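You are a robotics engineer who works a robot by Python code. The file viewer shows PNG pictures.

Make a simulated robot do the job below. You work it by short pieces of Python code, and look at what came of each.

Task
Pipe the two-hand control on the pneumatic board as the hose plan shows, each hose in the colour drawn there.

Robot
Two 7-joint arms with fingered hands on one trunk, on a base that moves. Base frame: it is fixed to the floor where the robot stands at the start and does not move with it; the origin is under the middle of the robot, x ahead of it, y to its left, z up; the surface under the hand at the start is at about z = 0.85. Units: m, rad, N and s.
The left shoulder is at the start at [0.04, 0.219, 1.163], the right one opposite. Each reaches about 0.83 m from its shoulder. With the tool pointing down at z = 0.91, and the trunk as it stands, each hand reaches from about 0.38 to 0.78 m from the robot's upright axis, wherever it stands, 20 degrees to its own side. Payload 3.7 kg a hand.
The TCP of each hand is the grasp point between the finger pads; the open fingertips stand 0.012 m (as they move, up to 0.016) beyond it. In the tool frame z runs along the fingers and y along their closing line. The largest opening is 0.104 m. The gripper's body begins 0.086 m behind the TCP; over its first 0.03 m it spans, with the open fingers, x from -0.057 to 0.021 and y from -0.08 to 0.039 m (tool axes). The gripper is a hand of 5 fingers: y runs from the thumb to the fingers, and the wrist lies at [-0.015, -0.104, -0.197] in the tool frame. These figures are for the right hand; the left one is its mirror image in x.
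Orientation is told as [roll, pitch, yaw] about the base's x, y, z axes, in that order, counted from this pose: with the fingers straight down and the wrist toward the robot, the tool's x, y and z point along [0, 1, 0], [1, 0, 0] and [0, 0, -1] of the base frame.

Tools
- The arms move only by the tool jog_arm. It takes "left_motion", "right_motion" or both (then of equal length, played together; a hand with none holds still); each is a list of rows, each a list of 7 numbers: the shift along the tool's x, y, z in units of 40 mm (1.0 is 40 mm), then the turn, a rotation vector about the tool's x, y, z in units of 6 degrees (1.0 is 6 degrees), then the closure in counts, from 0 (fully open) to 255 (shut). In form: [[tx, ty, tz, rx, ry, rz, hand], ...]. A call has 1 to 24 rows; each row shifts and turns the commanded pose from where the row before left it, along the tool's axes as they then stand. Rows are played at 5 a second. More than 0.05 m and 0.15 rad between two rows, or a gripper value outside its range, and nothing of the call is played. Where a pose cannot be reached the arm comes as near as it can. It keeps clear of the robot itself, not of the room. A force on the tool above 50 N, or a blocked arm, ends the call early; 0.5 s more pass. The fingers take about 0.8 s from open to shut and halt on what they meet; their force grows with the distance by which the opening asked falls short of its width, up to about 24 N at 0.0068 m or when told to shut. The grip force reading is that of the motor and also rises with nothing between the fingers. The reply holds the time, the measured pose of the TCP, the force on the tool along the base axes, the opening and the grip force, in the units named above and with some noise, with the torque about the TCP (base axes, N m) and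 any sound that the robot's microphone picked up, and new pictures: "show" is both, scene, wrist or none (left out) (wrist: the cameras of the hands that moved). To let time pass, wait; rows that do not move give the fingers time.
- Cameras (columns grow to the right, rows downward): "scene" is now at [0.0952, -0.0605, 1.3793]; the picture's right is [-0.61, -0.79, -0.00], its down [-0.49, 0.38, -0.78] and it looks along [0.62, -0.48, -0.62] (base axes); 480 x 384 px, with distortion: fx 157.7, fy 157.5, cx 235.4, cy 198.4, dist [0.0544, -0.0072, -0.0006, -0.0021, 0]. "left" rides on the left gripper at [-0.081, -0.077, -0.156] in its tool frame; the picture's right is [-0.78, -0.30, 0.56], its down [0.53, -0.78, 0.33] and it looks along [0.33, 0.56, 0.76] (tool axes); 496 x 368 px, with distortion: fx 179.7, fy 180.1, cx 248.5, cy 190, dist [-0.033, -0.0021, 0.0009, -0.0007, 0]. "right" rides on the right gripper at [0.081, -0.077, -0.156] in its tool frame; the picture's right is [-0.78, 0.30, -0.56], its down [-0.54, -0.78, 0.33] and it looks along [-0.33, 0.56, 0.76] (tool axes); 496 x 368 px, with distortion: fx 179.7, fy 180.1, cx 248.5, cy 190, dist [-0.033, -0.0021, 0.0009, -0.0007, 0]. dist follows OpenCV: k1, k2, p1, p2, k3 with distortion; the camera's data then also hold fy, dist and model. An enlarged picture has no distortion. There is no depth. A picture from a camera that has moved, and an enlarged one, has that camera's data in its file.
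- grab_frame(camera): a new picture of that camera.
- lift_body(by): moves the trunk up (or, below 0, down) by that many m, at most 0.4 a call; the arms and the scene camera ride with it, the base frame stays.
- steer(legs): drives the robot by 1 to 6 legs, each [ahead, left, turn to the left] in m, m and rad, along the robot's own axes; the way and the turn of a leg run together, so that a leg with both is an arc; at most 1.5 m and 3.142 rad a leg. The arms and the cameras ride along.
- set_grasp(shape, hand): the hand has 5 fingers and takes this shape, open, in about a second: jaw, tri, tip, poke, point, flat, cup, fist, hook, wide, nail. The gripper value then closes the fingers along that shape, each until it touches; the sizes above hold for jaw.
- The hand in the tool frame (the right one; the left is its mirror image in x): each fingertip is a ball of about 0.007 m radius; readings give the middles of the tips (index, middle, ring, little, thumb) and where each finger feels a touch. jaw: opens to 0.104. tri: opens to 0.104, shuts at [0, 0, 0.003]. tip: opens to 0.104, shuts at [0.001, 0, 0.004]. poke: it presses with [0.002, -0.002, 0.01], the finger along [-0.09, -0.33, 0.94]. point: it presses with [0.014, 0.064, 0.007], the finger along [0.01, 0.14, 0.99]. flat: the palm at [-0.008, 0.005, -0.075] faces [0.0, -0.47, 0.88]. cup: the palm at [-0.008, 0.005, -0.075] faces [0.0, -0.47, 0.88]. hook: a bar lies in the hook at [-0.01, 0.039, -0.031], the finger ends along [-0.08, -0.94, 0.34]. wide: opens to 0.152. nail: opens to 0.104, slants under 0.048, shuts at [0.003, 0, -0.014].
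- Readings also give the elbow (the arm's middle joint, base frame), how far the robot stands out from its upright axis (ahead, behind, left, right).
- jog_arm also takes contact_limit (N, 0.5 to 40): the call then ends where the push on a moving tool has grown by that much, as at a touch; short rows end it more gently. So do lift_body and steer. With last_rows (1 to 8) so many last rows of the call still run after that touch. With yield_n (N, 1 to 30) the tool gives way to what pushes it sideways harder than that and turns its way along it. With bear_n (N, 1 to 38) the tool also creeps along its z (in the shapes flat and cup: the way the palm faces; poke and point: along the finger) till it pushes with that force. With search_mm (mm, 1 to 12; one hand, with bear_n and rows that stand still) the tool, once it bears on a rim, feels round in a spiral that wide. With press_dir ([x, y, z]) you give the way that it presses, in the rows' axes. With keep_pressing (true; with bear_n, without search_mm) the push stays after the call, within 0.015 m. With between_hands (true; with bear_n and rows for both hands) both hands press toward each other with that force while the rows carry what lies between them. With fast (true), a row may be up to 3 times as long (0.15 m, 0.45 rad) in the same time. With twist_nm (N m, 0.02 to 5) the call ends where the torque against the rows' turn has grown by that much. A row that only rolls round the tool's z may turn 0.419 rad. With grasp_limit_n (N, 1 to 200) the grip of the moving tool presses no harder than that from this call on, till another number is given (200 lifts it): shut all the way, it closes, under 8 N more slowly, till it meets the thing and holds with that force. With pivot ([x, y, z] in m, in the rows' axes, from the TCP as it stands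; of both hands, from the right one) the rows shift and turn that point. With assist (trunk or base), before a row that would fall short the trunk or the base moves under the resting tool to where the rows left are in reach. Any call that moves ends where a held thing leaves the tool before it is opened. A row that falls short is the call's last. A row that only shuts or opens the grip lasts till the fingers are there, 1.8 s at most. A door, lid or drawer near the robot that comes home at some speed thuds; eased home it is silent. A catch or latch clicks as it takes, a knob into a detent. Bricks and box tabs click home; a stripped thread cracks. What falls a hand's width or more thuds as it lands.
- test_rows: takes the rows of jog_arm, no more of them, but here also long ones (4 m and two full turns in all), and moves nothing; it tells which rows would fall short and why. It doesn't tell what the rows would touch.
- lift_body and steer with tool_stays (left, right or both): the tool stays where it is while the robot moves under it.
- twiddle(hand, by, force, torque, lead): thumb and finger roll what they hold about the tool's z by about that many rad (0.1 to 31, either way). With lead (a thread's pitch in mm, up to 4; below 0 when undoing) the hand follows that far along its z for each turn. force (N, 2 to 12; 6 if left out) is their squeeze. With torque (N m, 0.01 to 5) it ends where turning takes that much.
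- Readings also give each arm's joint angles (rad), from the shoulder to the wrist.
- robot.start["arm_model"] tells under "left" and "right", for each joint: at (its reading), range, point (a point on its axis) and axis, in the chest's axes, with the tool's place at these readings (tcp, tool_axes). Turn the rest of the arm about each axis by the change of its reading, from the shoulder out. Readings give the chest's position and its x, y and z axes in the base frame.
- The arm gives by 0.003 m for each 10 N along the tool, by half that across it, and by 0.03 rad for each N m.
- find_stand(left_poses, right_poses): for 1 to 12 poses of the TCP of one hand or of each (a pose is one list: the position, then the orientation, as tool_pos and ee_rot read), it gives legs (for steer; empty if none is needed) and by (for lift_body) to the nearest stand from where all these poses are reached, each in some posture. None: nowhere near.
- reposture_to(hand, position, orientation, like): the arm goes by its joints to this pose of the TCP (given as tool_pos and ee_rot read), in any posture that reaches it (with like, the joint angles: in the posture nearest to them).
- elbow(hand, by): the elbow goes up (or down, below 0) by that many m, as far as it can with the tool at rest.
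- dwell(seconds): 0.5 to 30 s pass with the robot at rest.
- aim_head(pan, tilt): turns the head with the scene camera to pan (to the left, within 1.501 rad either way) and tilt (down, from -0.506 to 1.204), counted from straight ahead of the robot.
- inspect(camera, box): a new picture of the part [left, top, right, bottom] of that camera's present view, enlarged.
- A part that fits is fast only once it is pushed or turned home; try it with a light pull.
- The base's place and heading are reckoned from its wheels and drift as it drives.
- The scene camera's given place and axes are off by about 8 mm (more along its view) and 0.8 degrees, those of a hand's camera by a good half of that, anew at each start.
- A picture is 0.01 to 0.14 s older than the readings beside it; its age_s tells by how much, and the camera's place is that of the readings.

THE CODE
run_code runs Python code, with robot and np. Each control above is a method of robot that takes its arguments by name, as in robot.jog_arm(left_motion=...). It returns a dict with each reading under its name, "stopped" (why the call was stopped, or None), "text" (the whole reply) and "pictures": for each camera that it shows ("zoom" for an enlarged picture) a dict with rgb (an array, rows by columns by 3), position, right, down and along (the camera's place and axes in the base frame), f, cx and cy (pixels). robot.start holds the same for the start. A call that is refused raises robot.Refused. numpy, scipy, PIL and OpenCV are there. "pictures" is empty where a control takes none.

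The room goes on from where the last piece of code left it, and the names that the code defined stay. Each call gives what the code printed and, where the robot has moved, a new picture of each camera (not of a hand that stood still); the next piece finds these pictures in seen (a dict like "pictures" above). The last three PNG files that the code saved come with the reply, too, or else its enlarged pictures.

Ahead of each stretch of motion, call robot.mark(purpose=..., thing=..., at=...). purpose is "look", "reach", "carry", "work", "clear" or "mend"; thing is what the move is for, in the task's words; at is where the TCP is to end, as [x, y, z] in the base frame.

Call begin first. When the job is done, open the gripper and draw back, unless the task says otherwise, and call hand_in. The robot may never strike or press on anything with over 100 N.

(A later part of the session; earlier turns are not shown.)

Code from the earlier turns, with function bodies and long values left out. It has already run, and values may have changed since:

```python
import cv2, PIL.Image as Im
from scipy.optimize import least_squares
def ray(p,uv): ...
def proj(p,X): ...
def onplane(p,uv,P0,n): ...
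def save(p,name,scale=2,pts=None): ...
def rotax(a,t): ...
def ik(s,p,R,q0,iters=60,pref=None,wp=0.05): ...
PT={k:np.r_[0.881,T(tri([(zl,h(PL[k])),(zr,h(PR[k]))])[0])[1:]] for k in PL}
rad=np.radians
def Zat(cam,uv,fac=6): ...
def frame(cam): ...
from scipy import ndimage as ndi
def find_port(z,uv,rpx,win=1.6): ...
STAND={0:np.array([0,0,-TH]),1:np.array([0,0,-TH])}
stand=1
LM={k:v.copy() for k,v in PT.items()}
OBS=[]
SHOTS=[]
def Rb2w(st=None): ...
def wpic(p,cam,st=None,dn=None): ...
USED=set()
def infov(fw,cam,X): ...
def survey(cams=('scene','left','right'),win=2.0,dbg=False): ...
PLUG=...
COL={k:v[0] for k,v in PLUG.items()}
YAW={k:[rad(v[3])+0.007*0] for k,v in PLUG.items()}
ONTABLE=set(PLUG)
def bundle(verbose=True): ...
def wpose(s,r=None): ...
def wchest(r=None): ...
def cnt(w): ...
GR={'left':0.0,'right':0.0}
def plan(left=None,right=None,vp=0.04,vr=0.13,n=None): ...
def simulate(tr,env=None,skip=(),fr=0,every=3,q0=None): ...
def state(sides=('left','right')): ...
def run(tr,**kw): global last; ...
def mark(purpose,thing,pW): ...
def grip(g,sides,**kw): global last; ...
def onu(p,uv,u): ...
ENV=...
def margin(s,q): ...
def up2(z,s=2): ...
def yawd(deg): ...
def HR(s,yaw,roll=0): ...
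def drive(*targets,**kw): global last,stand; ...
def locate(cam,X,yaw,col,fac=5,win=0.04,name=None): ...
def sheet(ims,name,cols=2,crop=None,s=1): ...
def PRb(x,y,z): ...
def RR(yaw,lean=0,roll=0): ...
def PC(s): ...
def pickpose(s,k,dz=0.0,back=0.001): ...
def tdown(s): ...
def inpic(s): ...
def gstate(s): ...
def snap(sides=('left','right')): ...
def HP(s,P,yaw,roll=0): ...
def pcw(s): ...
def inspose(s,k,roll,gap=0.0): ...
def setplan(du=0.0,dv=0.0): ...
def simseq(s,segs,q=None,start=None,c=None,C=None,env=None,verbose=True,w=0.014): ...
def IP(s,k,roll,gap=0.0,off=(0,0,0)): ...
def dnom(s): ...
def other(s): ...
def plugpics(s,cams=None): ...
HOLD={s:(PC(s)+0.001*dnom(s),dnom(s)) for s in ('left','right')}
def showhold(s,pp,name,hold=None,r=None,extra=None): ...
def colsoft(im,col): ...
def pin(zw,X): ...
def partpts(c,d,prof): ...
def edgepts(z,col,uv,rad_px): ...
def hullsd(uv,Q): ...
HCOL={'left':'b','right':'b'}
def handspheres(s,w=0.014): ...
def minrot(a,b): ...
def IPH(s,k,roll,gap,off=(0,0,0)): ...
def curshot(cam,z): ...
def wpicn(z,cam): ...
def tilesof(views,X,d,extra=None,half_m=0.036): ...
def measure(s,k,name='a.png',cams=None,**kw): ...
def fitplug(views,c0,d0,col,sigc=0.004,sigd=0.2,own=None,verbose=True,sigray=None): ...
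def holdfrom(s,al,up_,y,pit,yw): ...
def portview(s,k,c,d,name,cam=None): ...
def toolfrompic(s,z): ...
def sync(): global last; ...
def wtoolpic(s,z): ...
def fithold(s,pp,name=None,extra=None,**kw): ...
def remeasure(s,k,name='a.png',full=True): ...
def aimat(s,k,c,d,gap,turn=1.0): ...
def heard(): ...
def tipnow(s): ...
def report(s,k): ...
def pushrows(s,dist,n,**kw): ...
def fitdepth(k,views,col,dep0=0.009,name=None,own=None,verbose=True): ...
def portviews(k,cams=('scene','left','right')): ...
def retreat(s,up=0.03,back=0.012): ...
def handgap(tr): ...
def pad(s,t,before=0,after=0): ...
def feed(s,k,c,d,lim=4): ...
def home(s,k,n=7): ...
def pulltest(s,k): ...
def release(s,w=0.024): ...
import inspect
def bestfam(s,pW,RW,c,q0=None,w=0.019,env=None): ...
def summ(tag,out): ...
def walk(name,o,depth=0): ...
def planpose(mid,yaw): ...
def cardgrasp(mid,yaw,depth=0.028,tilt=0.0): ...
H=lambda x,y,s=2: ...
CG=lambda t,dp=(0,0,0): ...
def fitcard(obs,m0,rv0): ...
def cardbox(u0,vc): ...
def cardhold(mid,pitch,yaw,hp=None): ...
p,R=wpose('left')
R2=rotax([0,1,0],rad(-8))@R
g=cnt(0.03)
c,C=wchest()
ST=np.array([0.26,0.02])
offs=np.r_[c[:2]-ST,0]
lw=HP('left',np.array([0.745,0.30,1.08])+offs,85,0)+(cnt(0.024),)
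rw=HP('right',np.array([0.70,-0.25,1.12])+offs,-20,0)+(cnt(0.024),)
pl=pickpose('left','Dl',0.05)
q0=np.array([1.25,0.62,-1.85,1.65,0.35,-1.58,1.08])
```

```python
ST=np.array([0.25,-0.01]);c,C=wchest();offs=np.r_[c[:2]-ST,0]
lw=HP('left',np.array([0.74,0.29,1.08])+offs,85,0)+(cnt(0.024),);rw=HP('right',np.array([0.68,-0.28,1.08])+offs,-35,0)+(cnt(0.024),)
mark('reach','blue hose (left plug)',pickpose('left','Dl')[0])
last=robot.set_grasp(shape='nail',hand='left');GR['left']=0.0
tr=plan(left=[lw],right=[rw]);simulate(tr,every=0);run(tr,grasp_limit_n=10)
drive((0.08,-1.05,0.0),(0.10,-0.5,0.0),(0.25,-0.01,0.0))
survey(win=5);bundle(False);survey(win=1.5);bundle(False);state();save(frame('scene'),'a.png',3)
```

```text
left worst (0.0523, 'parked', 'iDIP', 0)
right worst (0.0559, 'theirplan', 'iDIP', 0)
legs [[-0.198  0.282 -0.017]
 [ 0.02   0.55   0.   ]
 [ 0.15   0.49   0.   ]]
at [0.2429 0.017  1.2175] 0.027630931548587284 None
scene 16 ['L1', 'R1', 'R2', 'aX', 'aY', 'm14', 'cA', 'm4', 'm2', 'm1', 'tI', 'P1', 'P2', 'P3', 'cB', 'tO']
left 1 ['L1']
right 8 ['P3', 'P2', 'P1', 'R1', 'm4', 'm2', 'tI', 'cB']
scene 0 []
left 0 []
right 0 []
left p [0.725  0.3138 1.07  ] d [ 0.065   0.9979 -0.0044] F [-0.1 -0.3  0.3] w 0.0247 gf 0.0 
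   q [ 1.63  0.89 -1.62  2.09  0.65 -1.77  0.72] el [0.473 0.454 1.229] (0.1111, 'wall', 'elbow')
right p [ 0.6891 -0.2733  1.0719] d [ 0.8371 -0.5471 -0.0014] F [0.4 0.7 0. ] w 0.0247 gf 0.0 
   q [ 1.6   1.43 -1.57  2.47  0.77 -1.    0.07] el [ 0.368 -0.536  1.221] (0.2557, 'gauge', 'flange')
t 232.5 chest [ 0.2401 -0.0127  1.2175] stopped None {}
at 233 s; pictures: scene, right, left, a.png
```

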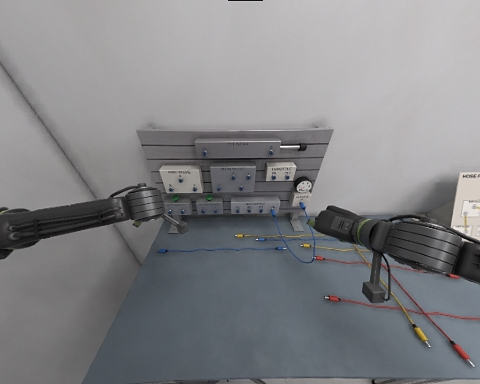

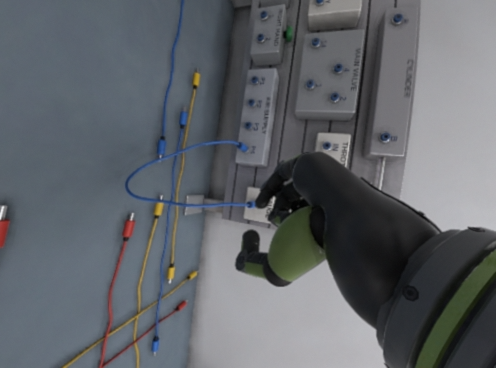

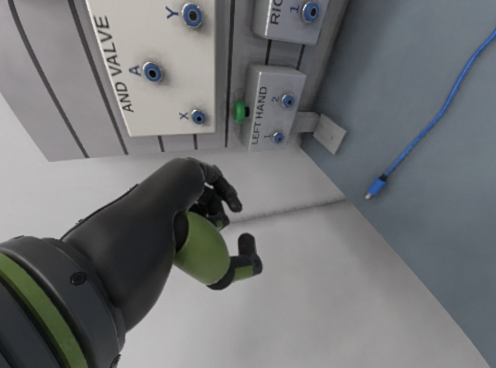

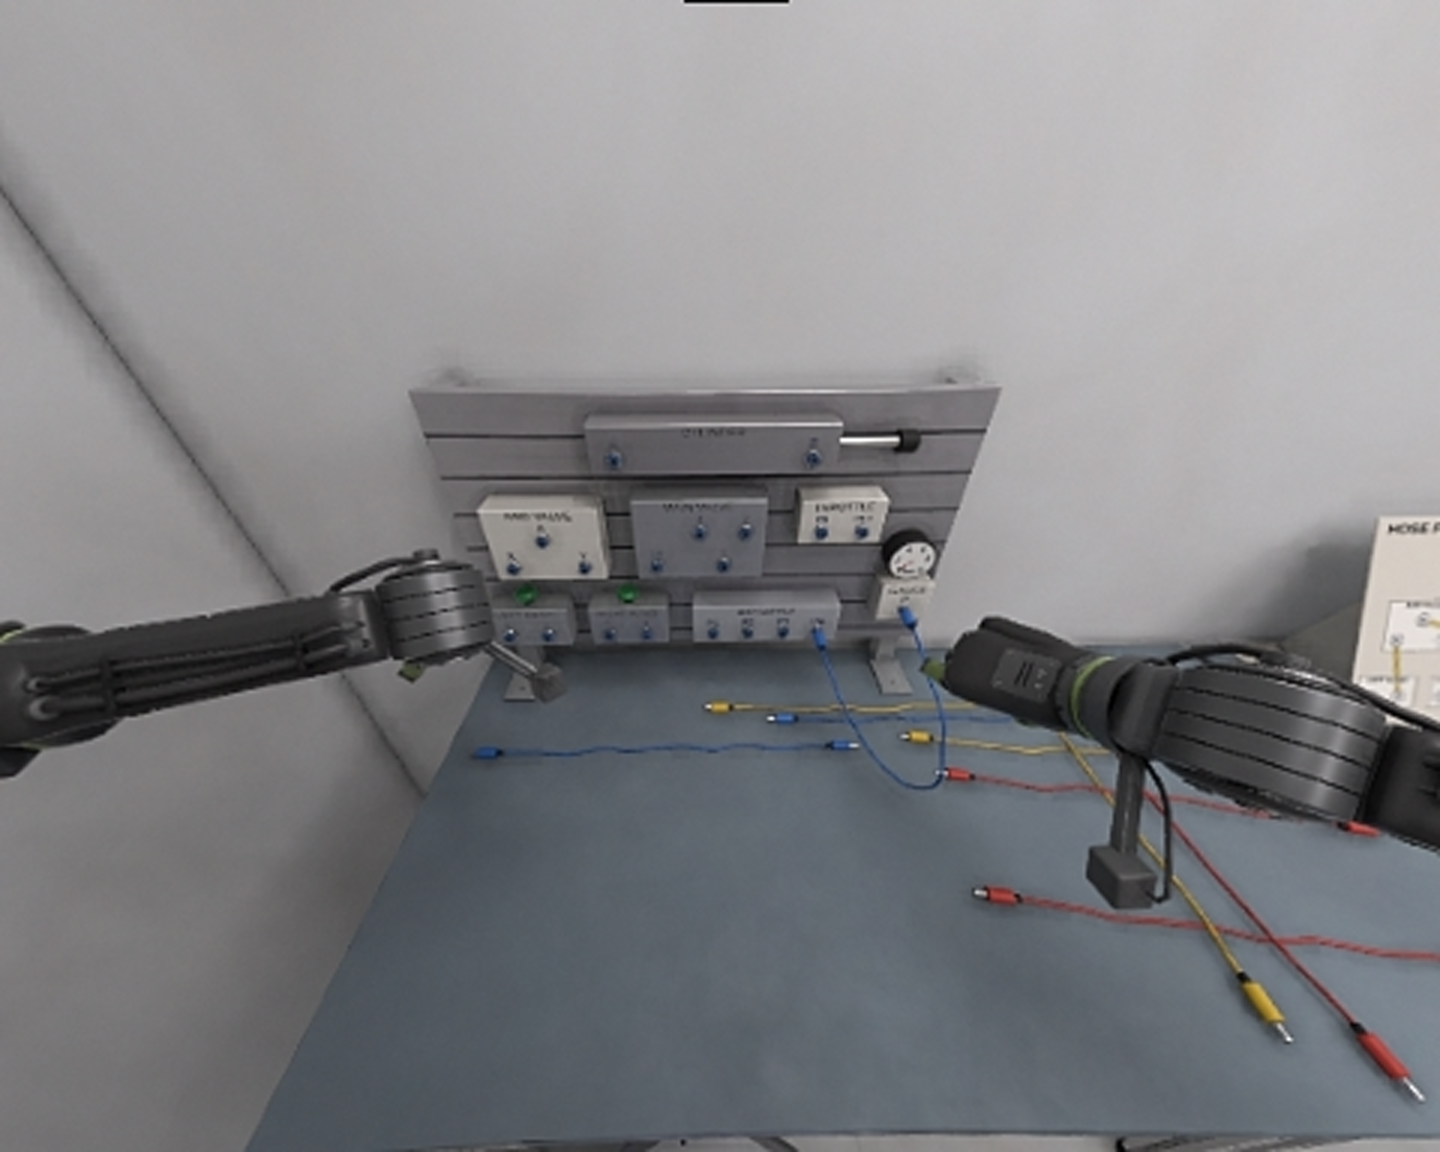

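```python
for o in OBS:
    sh=SHOTS[o['shot']]
    if sh['stand']==7:
        pz=dict(position=sh['o'],right=sh['R'][:,0],down=sh['R'][:,1],along=sh['R'][:,2]);w_=wpic(pz,sh['cam'],7)
        Rw=np.array([w_['right'],w_['down'],w_['along']]).T;P=w_['position']+Rw@o['v']*((0.875-w_['position'][0])/(Rw@o['v'])[0])
        print(sh['cam'],o['name'],np.round((P-LM[o['name']])[1:]*1e3,1))
def ports_overlay(cam,box,name):
    z=robot.inspect(camera=cam,box=box)['pictures']['zoom'];zw=wpic(z,cam);im=up2(z,2)
    for k in PT:
        if (LM[k]-zw['position'])@zw['along']>0.05: cv2.circle(im,tuple(int(x) for x in (proj(zw,LM[k])+.5)*2),3,(255,0,255),-1)
    Im.fromarray(im).save(name)
ports_overlay('scene',[150,120,330,250],'a.png');ports_overlay('left',[120,0,340,160],'b.png');ports_overlay('right',[220,0,430,170],'c.png')
```

```text
scene L1 [-22.6 -27.8]
scene R1 [-34.8 -19.8]
scene R2 [ 17.9 -19.8]
scene aX [-18.2  22.6]
scene aY [ 22.5 -17.6]
scene m14 [ 16.7 -13.6]
scene cA [18.5 -8.5]
scene m4 [-43.5  -7.6]
scene m2 [12.3 -7.7]
scene m1 [ 13.1 -10.1]
scene tI [-38.8  -2.9]
scene P1 [-37.6 -12.1]
scene P2 [-38.4  -9.3]
scene P3 [11.4 -9.3]
scene cB [11.  -3.3]
scene tO [11.1 -2.8]
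left L1 [-23.5 -20.1]
right P3 [-25.9 -15.3]
right P2 [-29.4  -4. ]
right P1 [-25.9  -5.3]
right R1 [-13.3  -8.8]
right m4 [-31.5   2.2]
right m2 [24.3  2.1]
right tI [18.5  1.3]
right cB [19.3  4.5]
at 233 s; pictures: a.png, b.png, c.png
```

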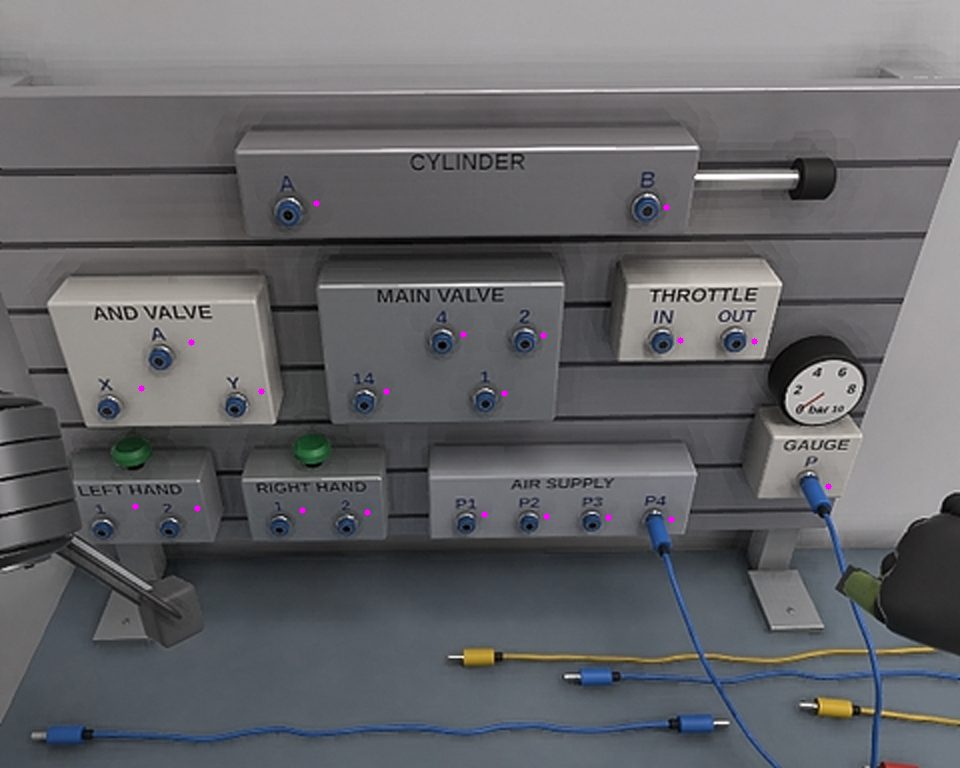

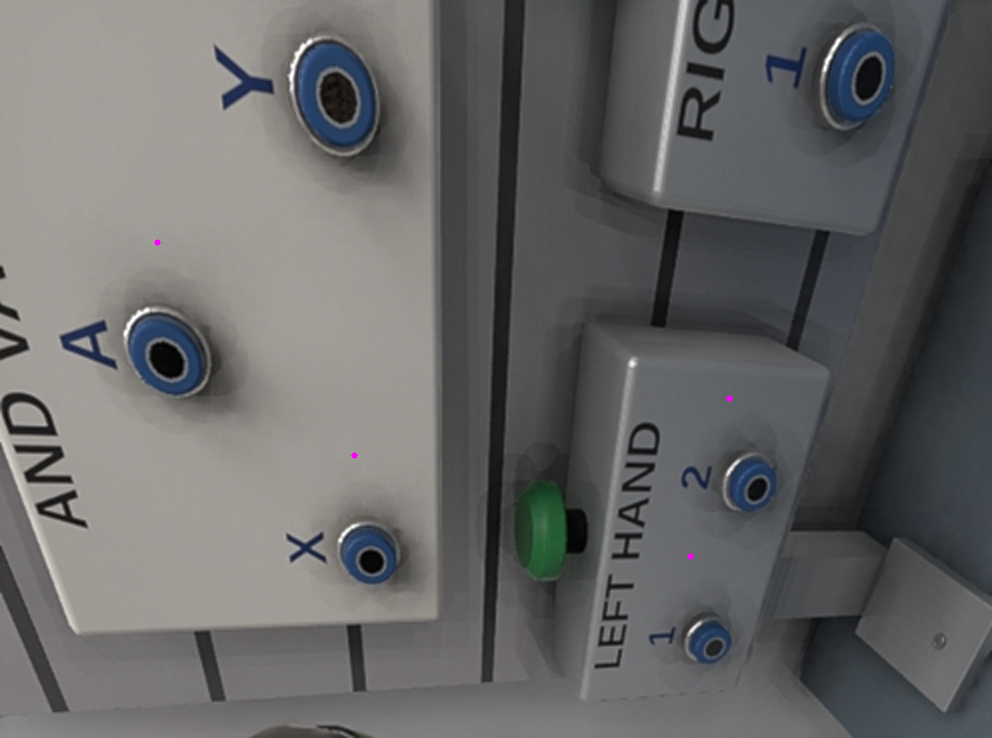

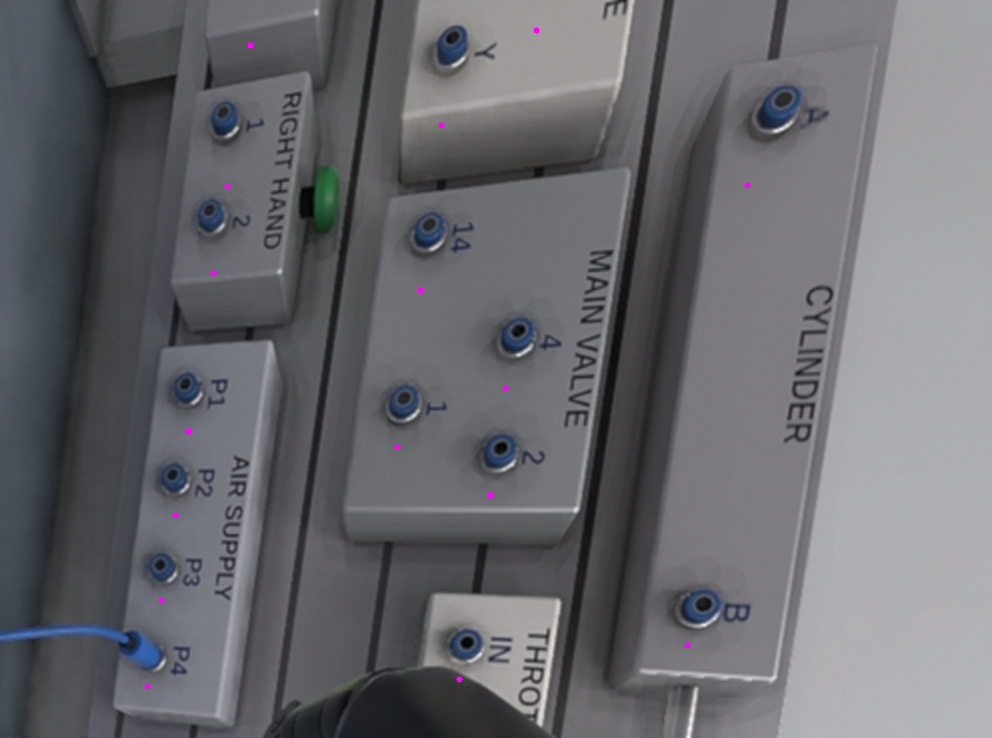

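```python
OBS[:]=[o for o in OBS if SHOTS[o['shot']]['stand']!=7]
STAND[7]=STAND[5].copy();bundle(False)
def reloc(cam='scene'):
    fw=wpic(frame(cam),cam);todo={k:infov(fw,cam,LM[k]) for k in PT if k not in USED};todo={k:v for k,v in todo.items() if v is not None};rays=[]
    while todo:
        k0=min(todo,key=lambda k:todo[k][0]);near=[k for k in todo if todo[k][0]-todo[k0][0]<45 and abs(todo[k][1]-todo[k0][1])<18]
        P=np.array([todo[k] for k in near]);z=Zat(cam,(P.min(0)+P.max(0))/2);zw=wpic(z,cam)
        for k in near:
            del todo[k];rpx=0.0075*z['f']/((LM[k]-zw['position'])@zw['along'])
            for du_ in (-3,0,3):
                c=find_port(z,proj(zw,LM[k])+[du_*rpx,0],rpx,4)
                if c is not None:
                    d=onu(zw,c,0.875)-zw['position'];d/=np.linalg.norm(d)
                    if all(np.linalg.norm(d-r_)>0.006 for r_ in rays): rays.append(d)
    o=fw['position'];D=np.array(rays);L_=np.array([LM[k][1:] for k in PT])
    def err(x):
        o2=o+[x[0],x[1],0];D2=D@rotax([0,0,1],x[2]).T;P=o2+D2*((0.875-o2[0])/D2[:,0])[:,None];E=P[:,None,1:]-L_[None];i=np.linalg.norm(E,axis=2).argmin(1);return E[np.arange(len(i)),i]
    best=max((np.exp(-(err((a,b,t))**2).sum(1)/0.006**2).sum(),a,b,t) for a in np.arange(-0.05,0.051,0.005) for b in np.arange(-0.06,0.061,0.006) for t in np.arange(-0.06,0.061,0.015))
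    s_=least_squares(lambda x:np.r_[err(x).ravel()/0.001,x/np.array([0.03,0.03,0.03])],best[1:],loss='cauchy');x=s_.x
    st=STAND[stand];Q=rotax([0,0,1],x[2]);t=Q@(np.r_[st[:2],0]-o)+o+[x[0],x[1],0];STAND[stand]=np.array([t[0],t[1],st[2]+x[2]])
    print('reloc',len(D),'ports, shift',np.round(x,4),'err mm',np.round(np.sort(np.linalg.norm(err(x),axis=1))[[len(D)//2,-1]]*1e3,1))
reloc();survey(win=1.5);bundle();state()
```

```text
reloc 18 ports, shift [ 0.0516 -0.0629 -0.0086] err mm [53.7 77.3]
scene 0 []
left 0 []
right 2 ['m2', 'tO']
n 409 rms mm 0.3946302557804791 chi 0.32725068243182537 UP [np.float64(0.8749034565977316)] ZT [np.float64(0.8576828548936288)] stand [ 0.029  -0.0161  0.2396]
scene [ 0.0035  0.0023  0.0078  0.0025  0.0004 -0.0052]
left [ 0.0016  0.0036  0.0034  0.0029 -0.0015  0.0024]
right [-0.0057 -0.0027  0.0068 -0.0007  0.0003  0.0051]
worst [('tI', 19, np.float64(1.2)), ('m14', 22, np.float64(0.7)), ('Br', 7, np.float64(0.7)), ('tO', 0, np.float64(1.9)), ('Bl', 1, np.float64(2.1))] dn [0.0017 0.0021 0.0013 0.0005 0.0003 0.0004]
left p [0.7794 0.2627 1.07  ] d [ 0.143   0.9897 -0.0044] F [-0.1 -0.3  0.3] w 0.0247 gf 0.0 
   q [ 1.63  0.89 -1.62  2.09  0.65 -1.77  0.72] el [0.539 0.422 1.229] (0.1338, 'and', 'flange')
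right p [ 0.6976 -0.3198  1.0719] d [ 0.7917 -0.6109 -0.0014] F [0.5 0.6 0. ] w 0.0247 gf 0.0 
   q [ 1.6   1.43 -1.57  2.47  0.77 -1.    0.07] el [ 0.357 -0.556  1.221] (0.2467, 'gauge', 'flange')
t 232.5 chest [ 0.2704 -0.0248  1.2175] stopped None {}
at 233 s; pictures: 912_zoom.png, 913_zoom.png, 914_zoom.png
```

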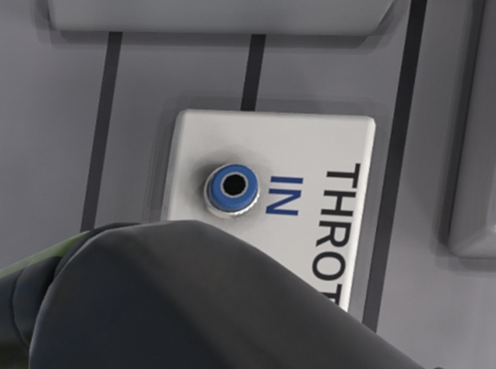

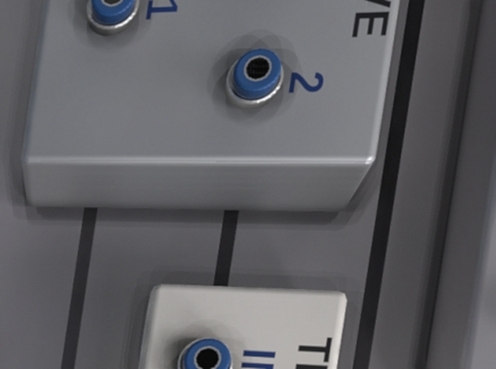

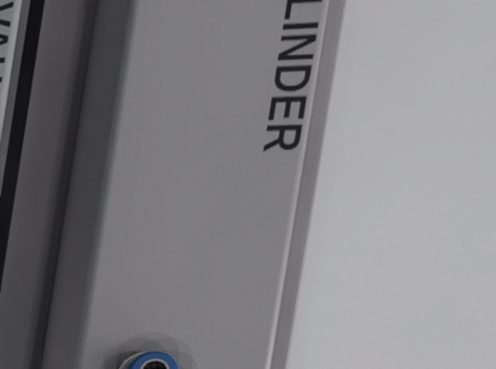

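```python
OBS[:]=[o for o in OBS if SHOTS[o['shot']]['stand']!=7]
STAND[7]=STAND[5].copy();bundle(False);print(STAND)
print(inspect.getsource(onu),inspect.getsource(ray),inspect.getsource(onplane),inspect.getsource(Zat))
z=robot.inspect(camera='scene',box=[150,120,330,250])['pictures']['zoom'];zw=wpic(z,'scene')
for k,uv in (('cA',(288,211)),('cB',(646,208)),('L1',(102,529)),('P3',(592,522))): print(k,onplane(zw,H(*uv),np.array([0.875,0,0]),np.array([1.,0,0]))-LM[k],onu(zw,H(*uv),0.875))
```

```text
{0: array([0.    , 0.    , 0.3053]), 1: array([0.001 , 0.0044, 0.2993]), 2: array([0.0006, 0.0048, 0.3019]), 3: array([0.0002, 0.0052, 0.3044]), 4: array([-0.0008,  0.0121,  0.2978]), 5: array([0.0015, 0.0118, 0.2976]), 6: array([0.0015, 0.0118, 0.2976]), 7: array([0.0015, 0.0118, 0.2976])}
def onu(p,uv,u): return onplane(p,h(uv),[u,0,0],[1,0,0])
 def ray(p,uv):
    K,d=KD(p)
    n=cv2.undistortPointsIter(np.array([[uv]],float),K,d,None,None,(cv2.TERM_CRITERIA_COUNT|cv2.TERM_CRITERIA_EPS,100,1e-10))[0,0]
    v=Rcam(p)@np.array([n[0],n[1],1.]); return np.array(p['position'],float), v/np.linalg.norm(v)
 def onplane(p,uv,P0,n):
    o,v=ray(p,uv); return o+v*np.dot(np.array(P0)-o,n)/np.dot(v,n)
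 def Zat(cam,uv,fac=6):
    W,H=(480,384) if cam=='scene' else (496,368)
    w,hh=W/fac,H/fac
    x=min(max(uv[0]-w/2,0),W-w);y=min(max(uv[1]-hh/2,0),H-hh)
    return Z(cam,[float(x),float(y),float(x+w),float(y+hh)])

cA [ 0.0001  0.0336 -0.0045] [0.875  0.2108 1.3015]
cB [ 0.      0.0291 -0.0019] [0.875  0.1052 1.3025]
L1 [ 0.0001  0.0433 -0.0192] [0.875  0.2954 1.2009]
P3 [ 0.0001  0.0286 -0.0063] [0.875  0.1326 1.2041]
at 233 s; pictures: 915_zoom.png
```

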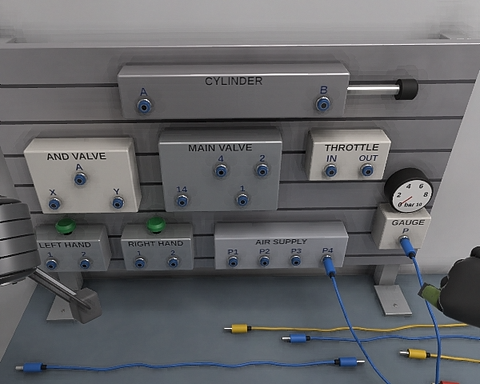

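```python
src=inspect.getsource(reloc).replace("d=onu(zw,c,0.875)-zw['position'];d/=np.linalg.norm(d)","d=ray(zw,c)[1]").replace("np.arange(-0.06,0.061,0.015)","np.arange(-0.075,0.076,0.015)")
exec(src);reloc();survey(win=1.5);bundle();state()
LM['El']=np.array([0.851,-0.02,0.858]);YAW['El']=[rad(90)];COL['El']=COL['Er'];PLUG.append('El') if isinstance(PLUG,list) else PLUG.__setitem__('El',PLUG['Er']) if isinstance(PLUG,dict) else PLUG.add('El')
for cam in ('scene','left','right'):
    for k in ('Dl','Dr','Cl','El'):
        if infov(wpic(frame(cam),cam),cam,LM[k]) is not None: print(k,LM[k],end=' ');locate(cam,LM[k],np.median(YAW[k]),COL[k],fac=6 if cam=='scene' else 4)
save(frame('left'),'a.png',1)
```

```text
reloc 18 ports, shift [ 0.0152 -0.0107 -0.0379] err mm [0.1 0.2]
scene 18 ['L1', 'L2', 'R1', 'R2', 'aA', 'aX', 'aY', 'm14', 'cA', 'm4', 'm2', 'm1', 'tI', 'P1', 'P2', 'P3', 'cB', 'tO']
left 6 ['aA', 'aY', 'aX', 'L1', 'L2', 'R1']
right 12 ['P3', 'P2', 'P1', 'R2', 'R1', 'm4', 'm2', 'm1', 'm14', 'tI', 'cB', 'cA']
n 443 rms mm 0.3797166867630979 chi 0.3162843667740317 UP [np.float64(0.874865085669726)] ZT [np.float64(0.8576812173269666)] stand [0.0165 0.0146 0.2594]
scene [ 0.0036  0.0023  0.0077  0.0024  0.0004 -0.0052]
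left [ 0.0015  0.0036  0.0033  0.0029 -0.0015  0.0024]
right [-0.0057 -0.0027  0.0066 -0.0007  0.0002  0.0051]
worst [('tI', 19, np.float64(1.2)), ('m14', 22, np.float64(0.7)), ('Br', 7, np.float64(0.7)), ('tO', 0, np.float64(1.9)), ('Bl', 1, np.float64(2.1))] dn [0.0017 0.0021 0.0013 0.0005 0.0003 0.0004]
left p [0.7612 0.3083 1.07  ] d [ 0.1233  0.9924 -0.0044] F [-0.1 -0.3  0.3] w 0.0247 gf 0.0 
   q [ 1.63  0.89 -1.62  2.09  0.65 -1.77  0.72] el [0.517 0.463 1.229] (0.1022, 'wall', 'elbow')
right p [ 0.6909 -0.2758  1.0719] d [ 0.8036 -0.5951 -0.0014] F [0.5 0.6 0. ] w 0.0247 gf 0.0 
   q [ 1.6   1.43 -1.57  2.47  0.77 -1.    0.07] el [ 0.355 -0.519  1.221] (0.2535, 'gauge', 'flange')
t 232.5 chest [0.258  0.0106 1.2175] stopped None {}
Dl [0.7788 0.3086 0.8577] scene [0.7794 0.3084 0.8577] 88.6 rms 0.27 size 0.1
Dr [ 0.7798 -0.1899  0.8577] scene [ 0.7798 -0.1903  0.8577] -89.9 rms 0.2 size 0.24
Cl [ 0.8275 -0.1178  0.8577] scene [ 0.8274 -0.1175  0.8577] 89.8 rms 0.2 size 0.28
El [ 0.851 -0.02   0.858] scene [ 0.8502 -0.0202  0.858 ] 90.4 rms 0.12 size 0.3
Dl [0.7788 0.3086 0.8577] left [0.7802 0.3088 0.8577] 90.4 rms 0.43 size 0.03
Dr [ 0.7798 -0.1899  0.8577] right [ 0.7803 -0.1898  0.8577] -90.0 rms 0.16 size 0.3
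Cl [ 0.8275 -0.1178  0.8577] right [ 0.8278 -0.1171  0.8577] 89.9 rms 0.24 size 0.39
El [ 0.851 -0.02   0.858] right [ 0.8503 -0.0193  0.858 ] 89.7 rms 0.19 size -0.12
at 233 s; pictures: a.png
```

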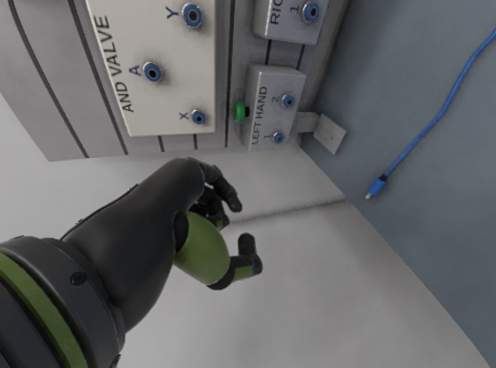

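```python
LM['Dl'][:2]=[0.7795,0.3086];LM['El'][:2]=[0.8502,-0.0198]
CN={'b':'blue','y':'yellow','r':'red'}
def descend(s,k):
    p,R=pickpose(s,k,0.008);run({s:[(p-[0,0,0.011*(i+1)/4],R,GR[s]) for i in range(4)]},contact_limit=3)
    print('z of pinch',pcw(s)[2],'F',np.round(Rb2w()@last[s+'_contact_force'],1))
def pinch(s,k):
    grip(255,[s],grasp_limit_n=10,bear_n=3,press_dir=tdown(s));gstate(s)
    HCOL[s]=COL[k];HOLD[s]=holdfrom(s,3,-2,0,5,-3);ONTABLE.discard(k) if isinstance(ONTABLE,set) else ONTABLE.remove(k)
print(COL['Dl'],type(ONTABLE))
mark('reach','blue hose (left plug)',pickpose('left','Dl')[0])
tr=plan(left=[pickpose('left','Dl',0.06)+(cnt(0.024),),pickpose('left','Dl',0.008)+(cnt(0.024),)]);simulate(tr,every=0);run(tr)
sync();r_=locate('left',LM['Dl'],np.median(YAW['Dl']),COL['Dl'],fac=6,name='a.png');print('pinch pt',pcw('left'))
```

```text
b <class 'set'>
left worst (0.008, 'table', 'itip', 7)
left [0.7749 0.3045 0.8577] 85.9 rms 0.59 size -1.51
pinch pt [0.7789 0.3063 0.8666]
at 235 s; pictures: scene, left, a.png
```

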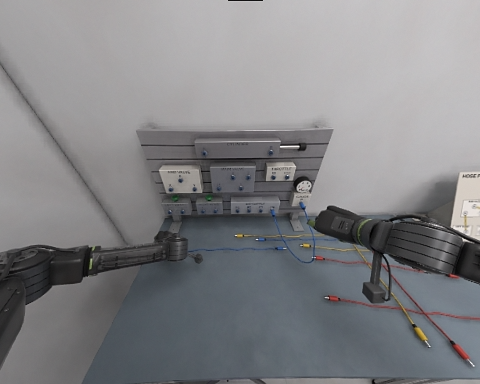

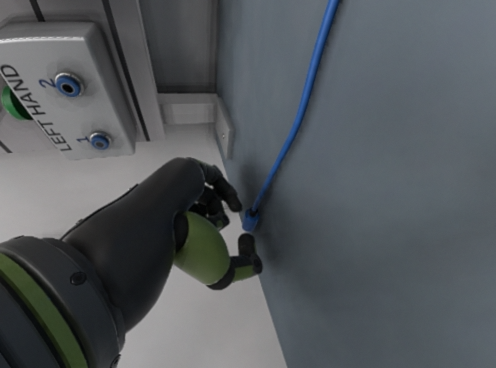

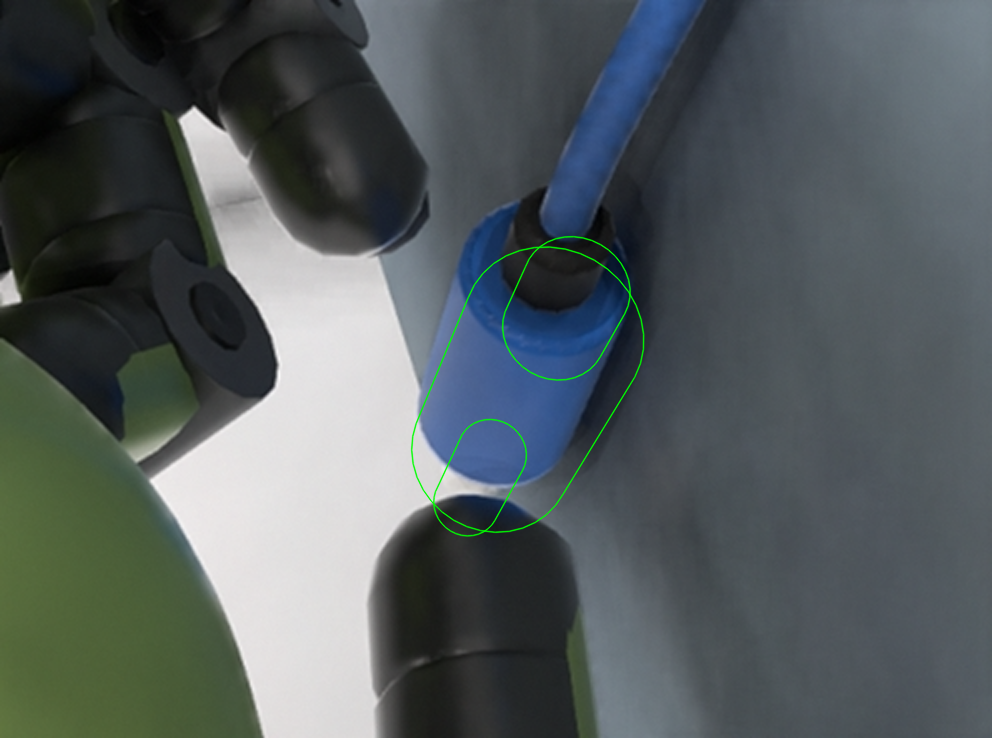

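```python
descend('left','Dl');pinch('left','Dl')
p,R=wpose('left');goal=IPH('left','L1',-22,0.016);mark('carry','blue hose to LEFT HAND port 1',IPH('left','L1',-22,-0.013)[0])
run({'left':[(p+[0,0,0.008*(i+1)],R,255.) for i in range(3)]},grasp_limit_n=12);gstate('left')
tr=plan(left=[HP('left',[0.78,0.305,0.92],80,-4),HP('left',[0.795,0.285,0.975],35,-16),goal],vp=0.03,vr=0.11);simulate(tr,every=4)
save(Zat('left',proj(wpic(frame('left'),'left'),pcw('left'))),'a.png',1)
```

```text
STOPPED stopped in row 4 (left hand): the force on the tool changed by as much as was asked; the commanded pose now lies on the row's line, as far along as the tool got
z of pinch 0.8580320261935698 F [-0.1 -0.3  0.8]
237.8 left gf 10.0 w 0.01 tips [-0.0037, 0.011, -0.0141] [-0.0025, -0.0138, -0.0145] touch [[-0.0018, 0.0059, -0.0089], None, None, None, [-0.0009, -0.0079, -0.0114]]
239.6 left gf 5.0 w 0.0082 tips [-0.0036, 0.0115, -0.0132] [-0.0024, -0.0139, -0.0153] touch [[-0.0034, 0.0051, -0.0124], None, None, None, [-0.0027, -0.0079, -0.0143]]
  left 0 [ 1.27  0.74 -1.79  1.75  0.35 -1.58  0.98] el [0.54 0.43 1.14] e 0.0 (0.0305, 'table', 'itip')
  left 4 [ 1.41  0.88 -1.81  1.92  0.42 -1.36  0.63] el [0.52 0.46 1.18] e 0.0 (0.0657, 'LH', 'rPIP')
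  left 8 [ 1.53  0.98 -1.85  1.97  0.57 -1.07  0.22] el [0.49 0.48 1.2 ] e 0.0 (0.0602, 'LH', 'lPIP')
  left 12 [ 1.66  1.03 -1.91  1.88  0.93 -0.77 -0.37] el [0.48 0.49 1.23] e 0.0 (0.0513, 'btnL', 'lPIP')
  left 16 [ 1.74  0.98 -1.96  1.67  1.56 -0.67 -1.22] el [0.49 0.48 1.24] e 0.0 (0.04, 'btnL', 'lPIP')
  left 17 [ 1.73  0.98 -1.95  1.65  1.62 -0.68 -1.3 ] el [0.49 0.48 1.24] e 0.0 (0.0389, 'btnL', 'lDIP')
left worst (0.0305, 'table', 'itip', 0)
at 240 s; pictures: scene, left, a.png
```

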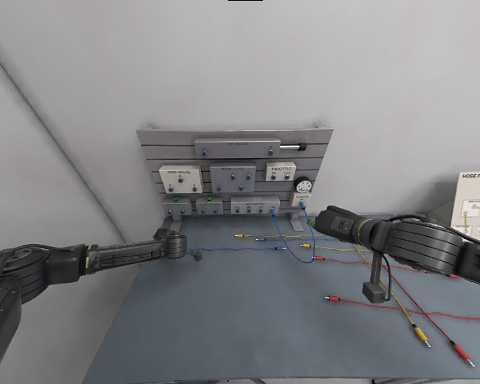

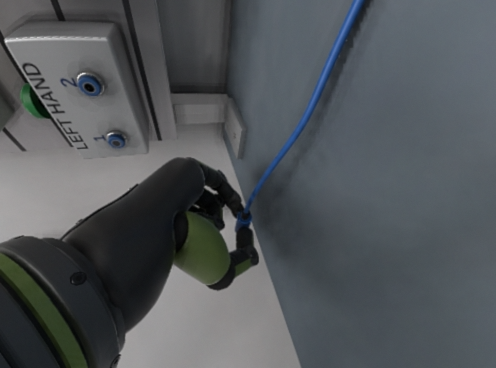

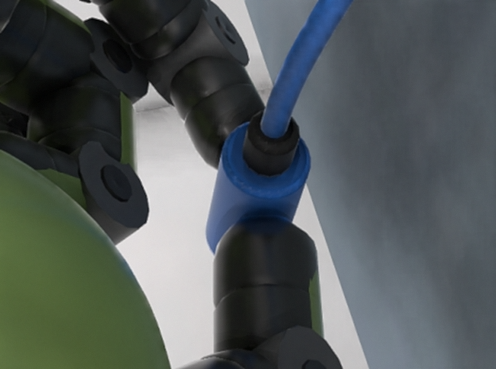

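```python
run(tr);gstate('left');sync()
c_,d_=measure('left','L1','a.png');portview('left','L1',c_,d_,'b.png');state(('left',))
```

```text
243.7 left gf 5.8 w 0.0082 tips [-0.0036, 0.0115, -0.0132] [-0.0024, -0.0139, -0.0153] touch [[-0.0024, 0.0058, -0.0127], None, None, None, [-0.0028, -0.0081, -0.0127]]
scene 17 ['L2', 'R1', 'R2', 'aA', 'aX', 'aY', 'm14', 'cA', 'm4', 'm2', 'm1', 'tI', 'P1', 'P2', 'P3', 'cB', 'tO']
left 8 ['m1', 'm4', 'm14', 'aY', 'P2', 'P3', 'P1', 'R2']
right 12 ['P3', 'P2', 'P1', 'R2', 'R1', 'm4', 'm2', 'm1', 'm14', 'tI', 'cB', 'cA']
  fit sd mm [0.77 0.35 0.46] deg [0.4 0.6] offs [ 0.  -0.   0.2] inl [206] [452]
left hold: along 2.4 up -3.7 y 0.2 mm; pitch up 2.6, toward fingers -3.6 deg tip [0.8586 0.2788 0.9838] dir [ 0.9991  0.0251 -0.0356]
port - tip (mm) [16.3 -1.   1.4] tilt deg [ 1.4 -2. ]
left p [0.8404 0.2786 0.9788] d [ 0.9947 -0.0164 -0.1014] F [ 0.  -0.1  0.8] w 0.0082 gf 5.8 
   q [ 1.71  0.98 -1.92  1.65  1.61 -0.69 -1.31] el [0.493 0.483 1.239] (0.0794, 'and', 'flange')
t 243.7 chest [0.2575 0.0101 1.2198] stopped None {'left_touch': [[-0.0024, 0.0058, -0.0127], None, None, None, [-0.0028, -0.0081, -0.0127]]}
at 244 s; pictures: scene, left, a.png, b.png
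```

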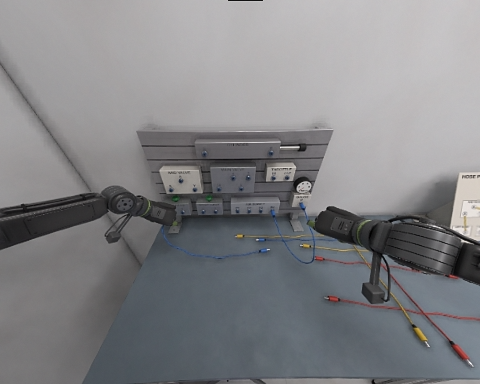

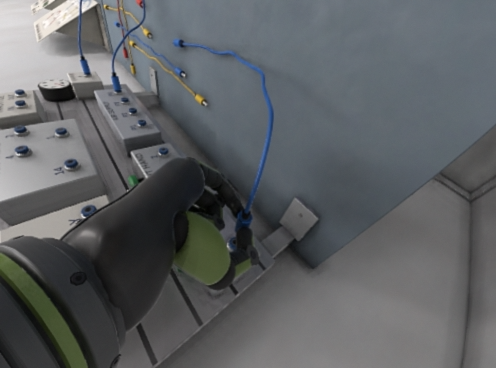

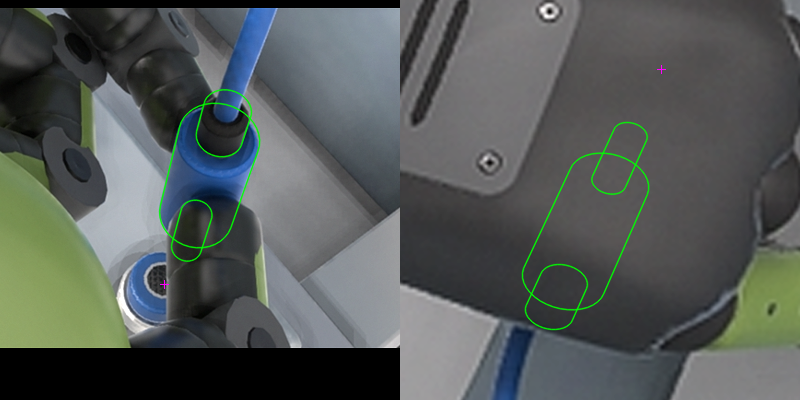

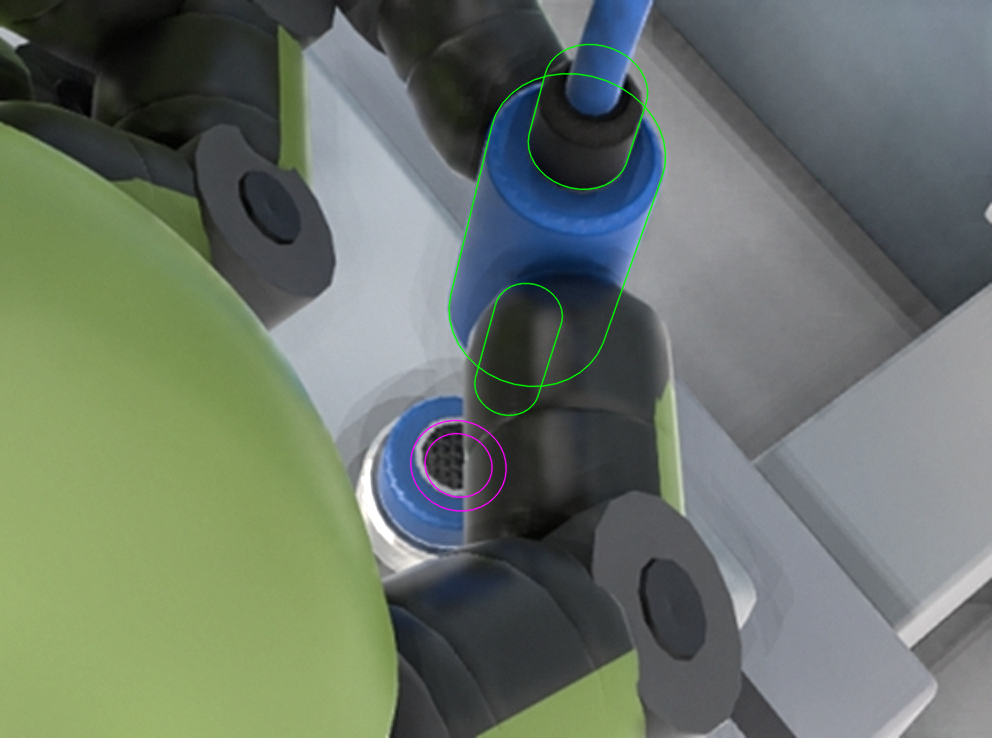

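```python
def collar(cam,k,rng=0.003):
    fw=wpic(frame(cam),cam);uv=infov(fw,cam,LM[k])
    if uv is None: return None
    z=Zat(cam,uv,6);zw=wpicn(z,cam);im=z['rgb'].astype(float);r,g,b=im[...,0],im[...,1],im[...,2]
    bl=np.clip(((b-r)/(b+10)-0.2)/0.25,0,1);gr=im.mean(2);th=np.linspace(0,2*np.pi,60,endpoint=False);E=np.c_[0*th,np.cos(th),np.sin(th)]
    def samp(A,P): uv=pin(zw,P);return ndi.map_coordinates(A,[uv[:,1],uv[:,0]],order=1,mode='constant')
    def sc(o):
        P=LM[k]+[0,o[0],o[1]];w=samp(gr,P+E*0.0031);d=samp(gr,P+E*0.0023);s_=samp(bl,P+E*0.0040)*samp(bl,P+E*0.0052)*(1-samp(bl,P+E*0.0031))*np.clip((w-d)/50,0,1.5)
        return s_.mean()
    G=np.arange(-rng,rng+1e-6,0.0003);best=max((sc((a,b_)),a,b_) for a in G for b_ in G)
    G=np.arange(-0.0003,0.00031,0.0001);best=max((sc((best[1]+a,best[2]+b_)),best[1]+a,best[2]+b_) for a in G for b_ in G)
    print('collar',cam,k,'score %.2f'%best[0],'offset mm',np.round(np.array(best[1:])*1e3,1));return best
b_=collar('left','L1')
LM['L1'][1:]+=b_[1:];portview('left','L1',c_,d_,'b.png');print((LM['L1']-c_-0.026*d_)*1e3)
```

```text
collar left L1 score 0.65 offset mm [-1.6  0.1]
[16.2541 -2.6218  1.4738]
at 244 s; pictures: b.png
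```

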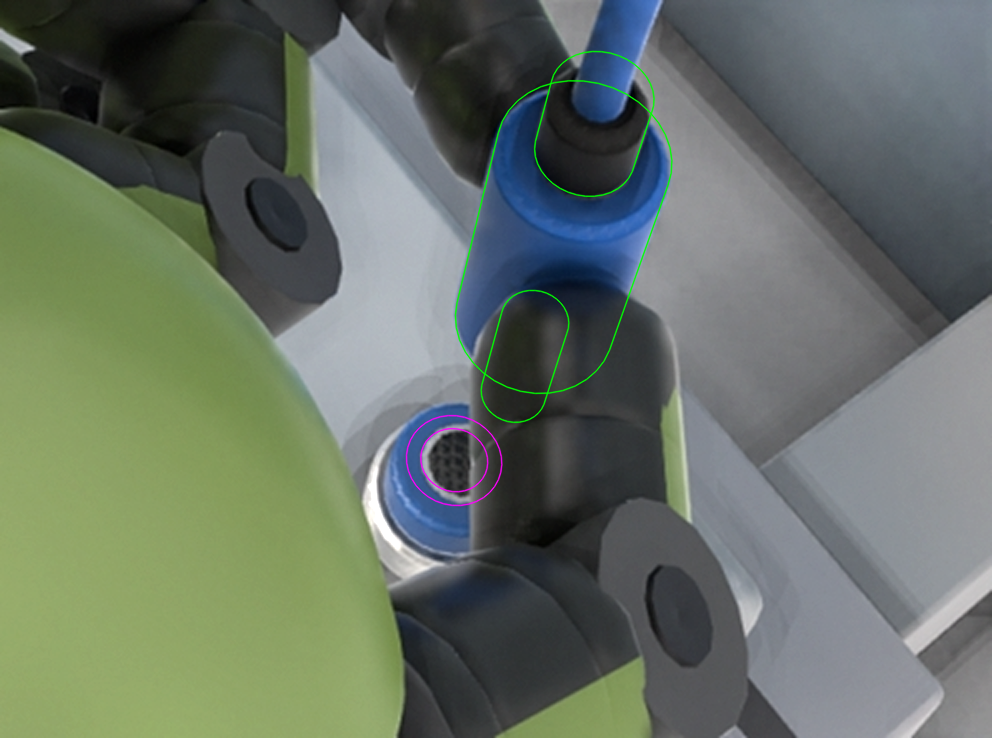

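```python
LM['L1'][1:]-=b_[1:]
def collar(cam,k,rng=0.003):
    fw=wpic(frame(cam),cam);uv=infov(fw,cam,LM[k])
    if uv is None: return None
    z=Zat(cam,uv,6);zw=wpicn(z,cam);im=z['rgb'].astype(float);r,g,b=im[...,0],im[...,1],im[...,2]
    bl=np.clip(((b-r)/(b+10)-0.2)/0.25,0,1);gr=im.mean(2);th=np.linspace(0,2*np.pi,60,endpoint=False);E=np.c_[0*th,np.cos(th),np.sin(th)]
    def samp(A,P): uv=pin(zw,P);return ndi.map_coordinates(A,[uv[:,1],uv[:,0]],order=1,mode='constant')
    def sc(o):
        P=LM[k]+[0,o[0],o[1]];w=samp(gr,P+E*0.0036);d=samp(gr,P+E*0.0028);s_=samp(bl,P+E*0.0044)*samp(bl,P+E*0.0055)*(1-samp(bl,P+E*0.0036))*np.clip((w-d)/50,0,1.5)
        return s_.mean()
    G=np.arange(-rng,rng+1e-6,0.0003);best=max((sc((a,b_)),a,b_) for a in G for b_ in G)
    G=np.arange(-0.0003,0.00031,0.0001);best=max((sc((best[1]+a,best[2]+b_)),best[1]+a,best[2]+b_) for a in G for b_ in G)
    print('collar',cam,k,'score %.2f'%best[0],'offset mm',np.round(np.array(best[1:])*1e3,1));return best
b_=collar('left','L1');LM['L1'][1:]+=b_[1:];portview('left','L1',c_,d_,'b.png');print((LM['L1']-c_-0.026*d_)*1e3)
mark('work','blue hose into LEFT HAND port 1',IPH('left','L1',-22,-0.013)[0])
dep=feed('left','L1',c_,d_)
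```

```text
collar left L1 score 0.81 offset mm [-1.  -0.1]
[16.2541 -2.0218  1.2738]
STOPPED stopped in row 9 (left hand): the force on the tool changed by as much as was asked; the commanded pose now lies on the row's line, as far along as the tool got
t 246.3 depth 6.9 lat [ 0.5 -0.5] F [-0.9  0.2 -0.9] gf 9.9 [] stopped in row 9 (left hand): the force on the tool changed by as much as was asked; the commanded pose now lies on the row's line, as far along as the tool got
at 246 s; pictures: scene, left, b.png
```

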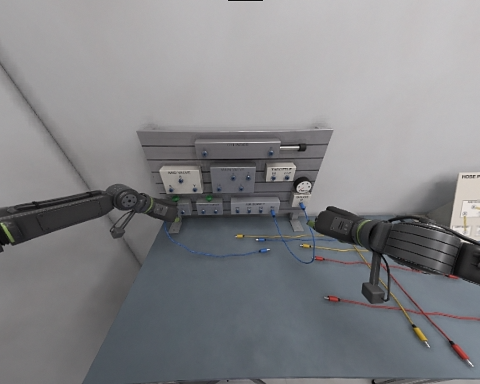

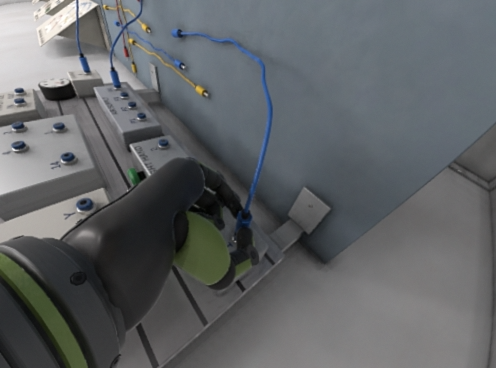

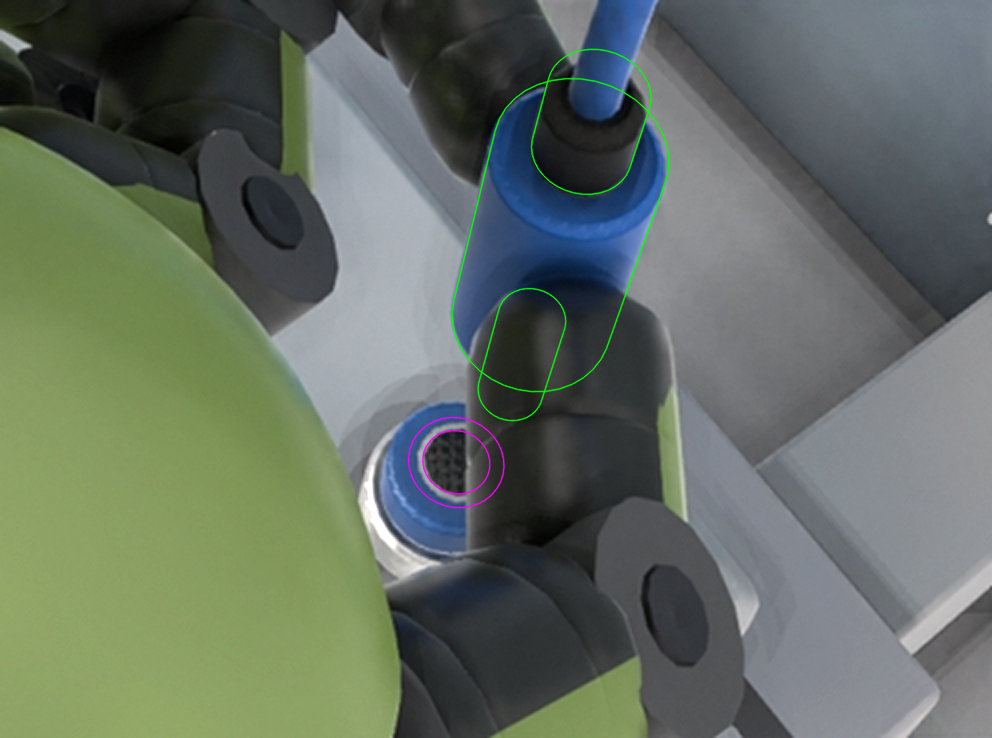

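```python
def home(s,k,n=8,over=0.009):
    dep=(tipnow(s)-LM[k])[0]
    pushrows(s,0.013-dep+over,n,contact_limit=17,grasp_limit_n=24);report(s,k);return heard()
hh=home('left','L1');gstate('left')
fitdepth('L1',portviews('L1'),'b',name='a.png')
```

```text
t 248.2 depth 18.0 lat [-0.  -1.1] F [-10.2  -1.5  -0.2] gf 24.0 ['heard: snap'] None
248.2 left gf 24.0 w 0.0083 tips [-0.0024, 0.0098, -0.0146] [-0.0036, -0.0142, -0.0155] touch [[-0.0008, 0.0051, -0.0092], None, None, None, [-0.0024, -0.009, -0.0089]]
depth on axis mm 14.5
at 248 s; pictures: scene, left, a.png
```

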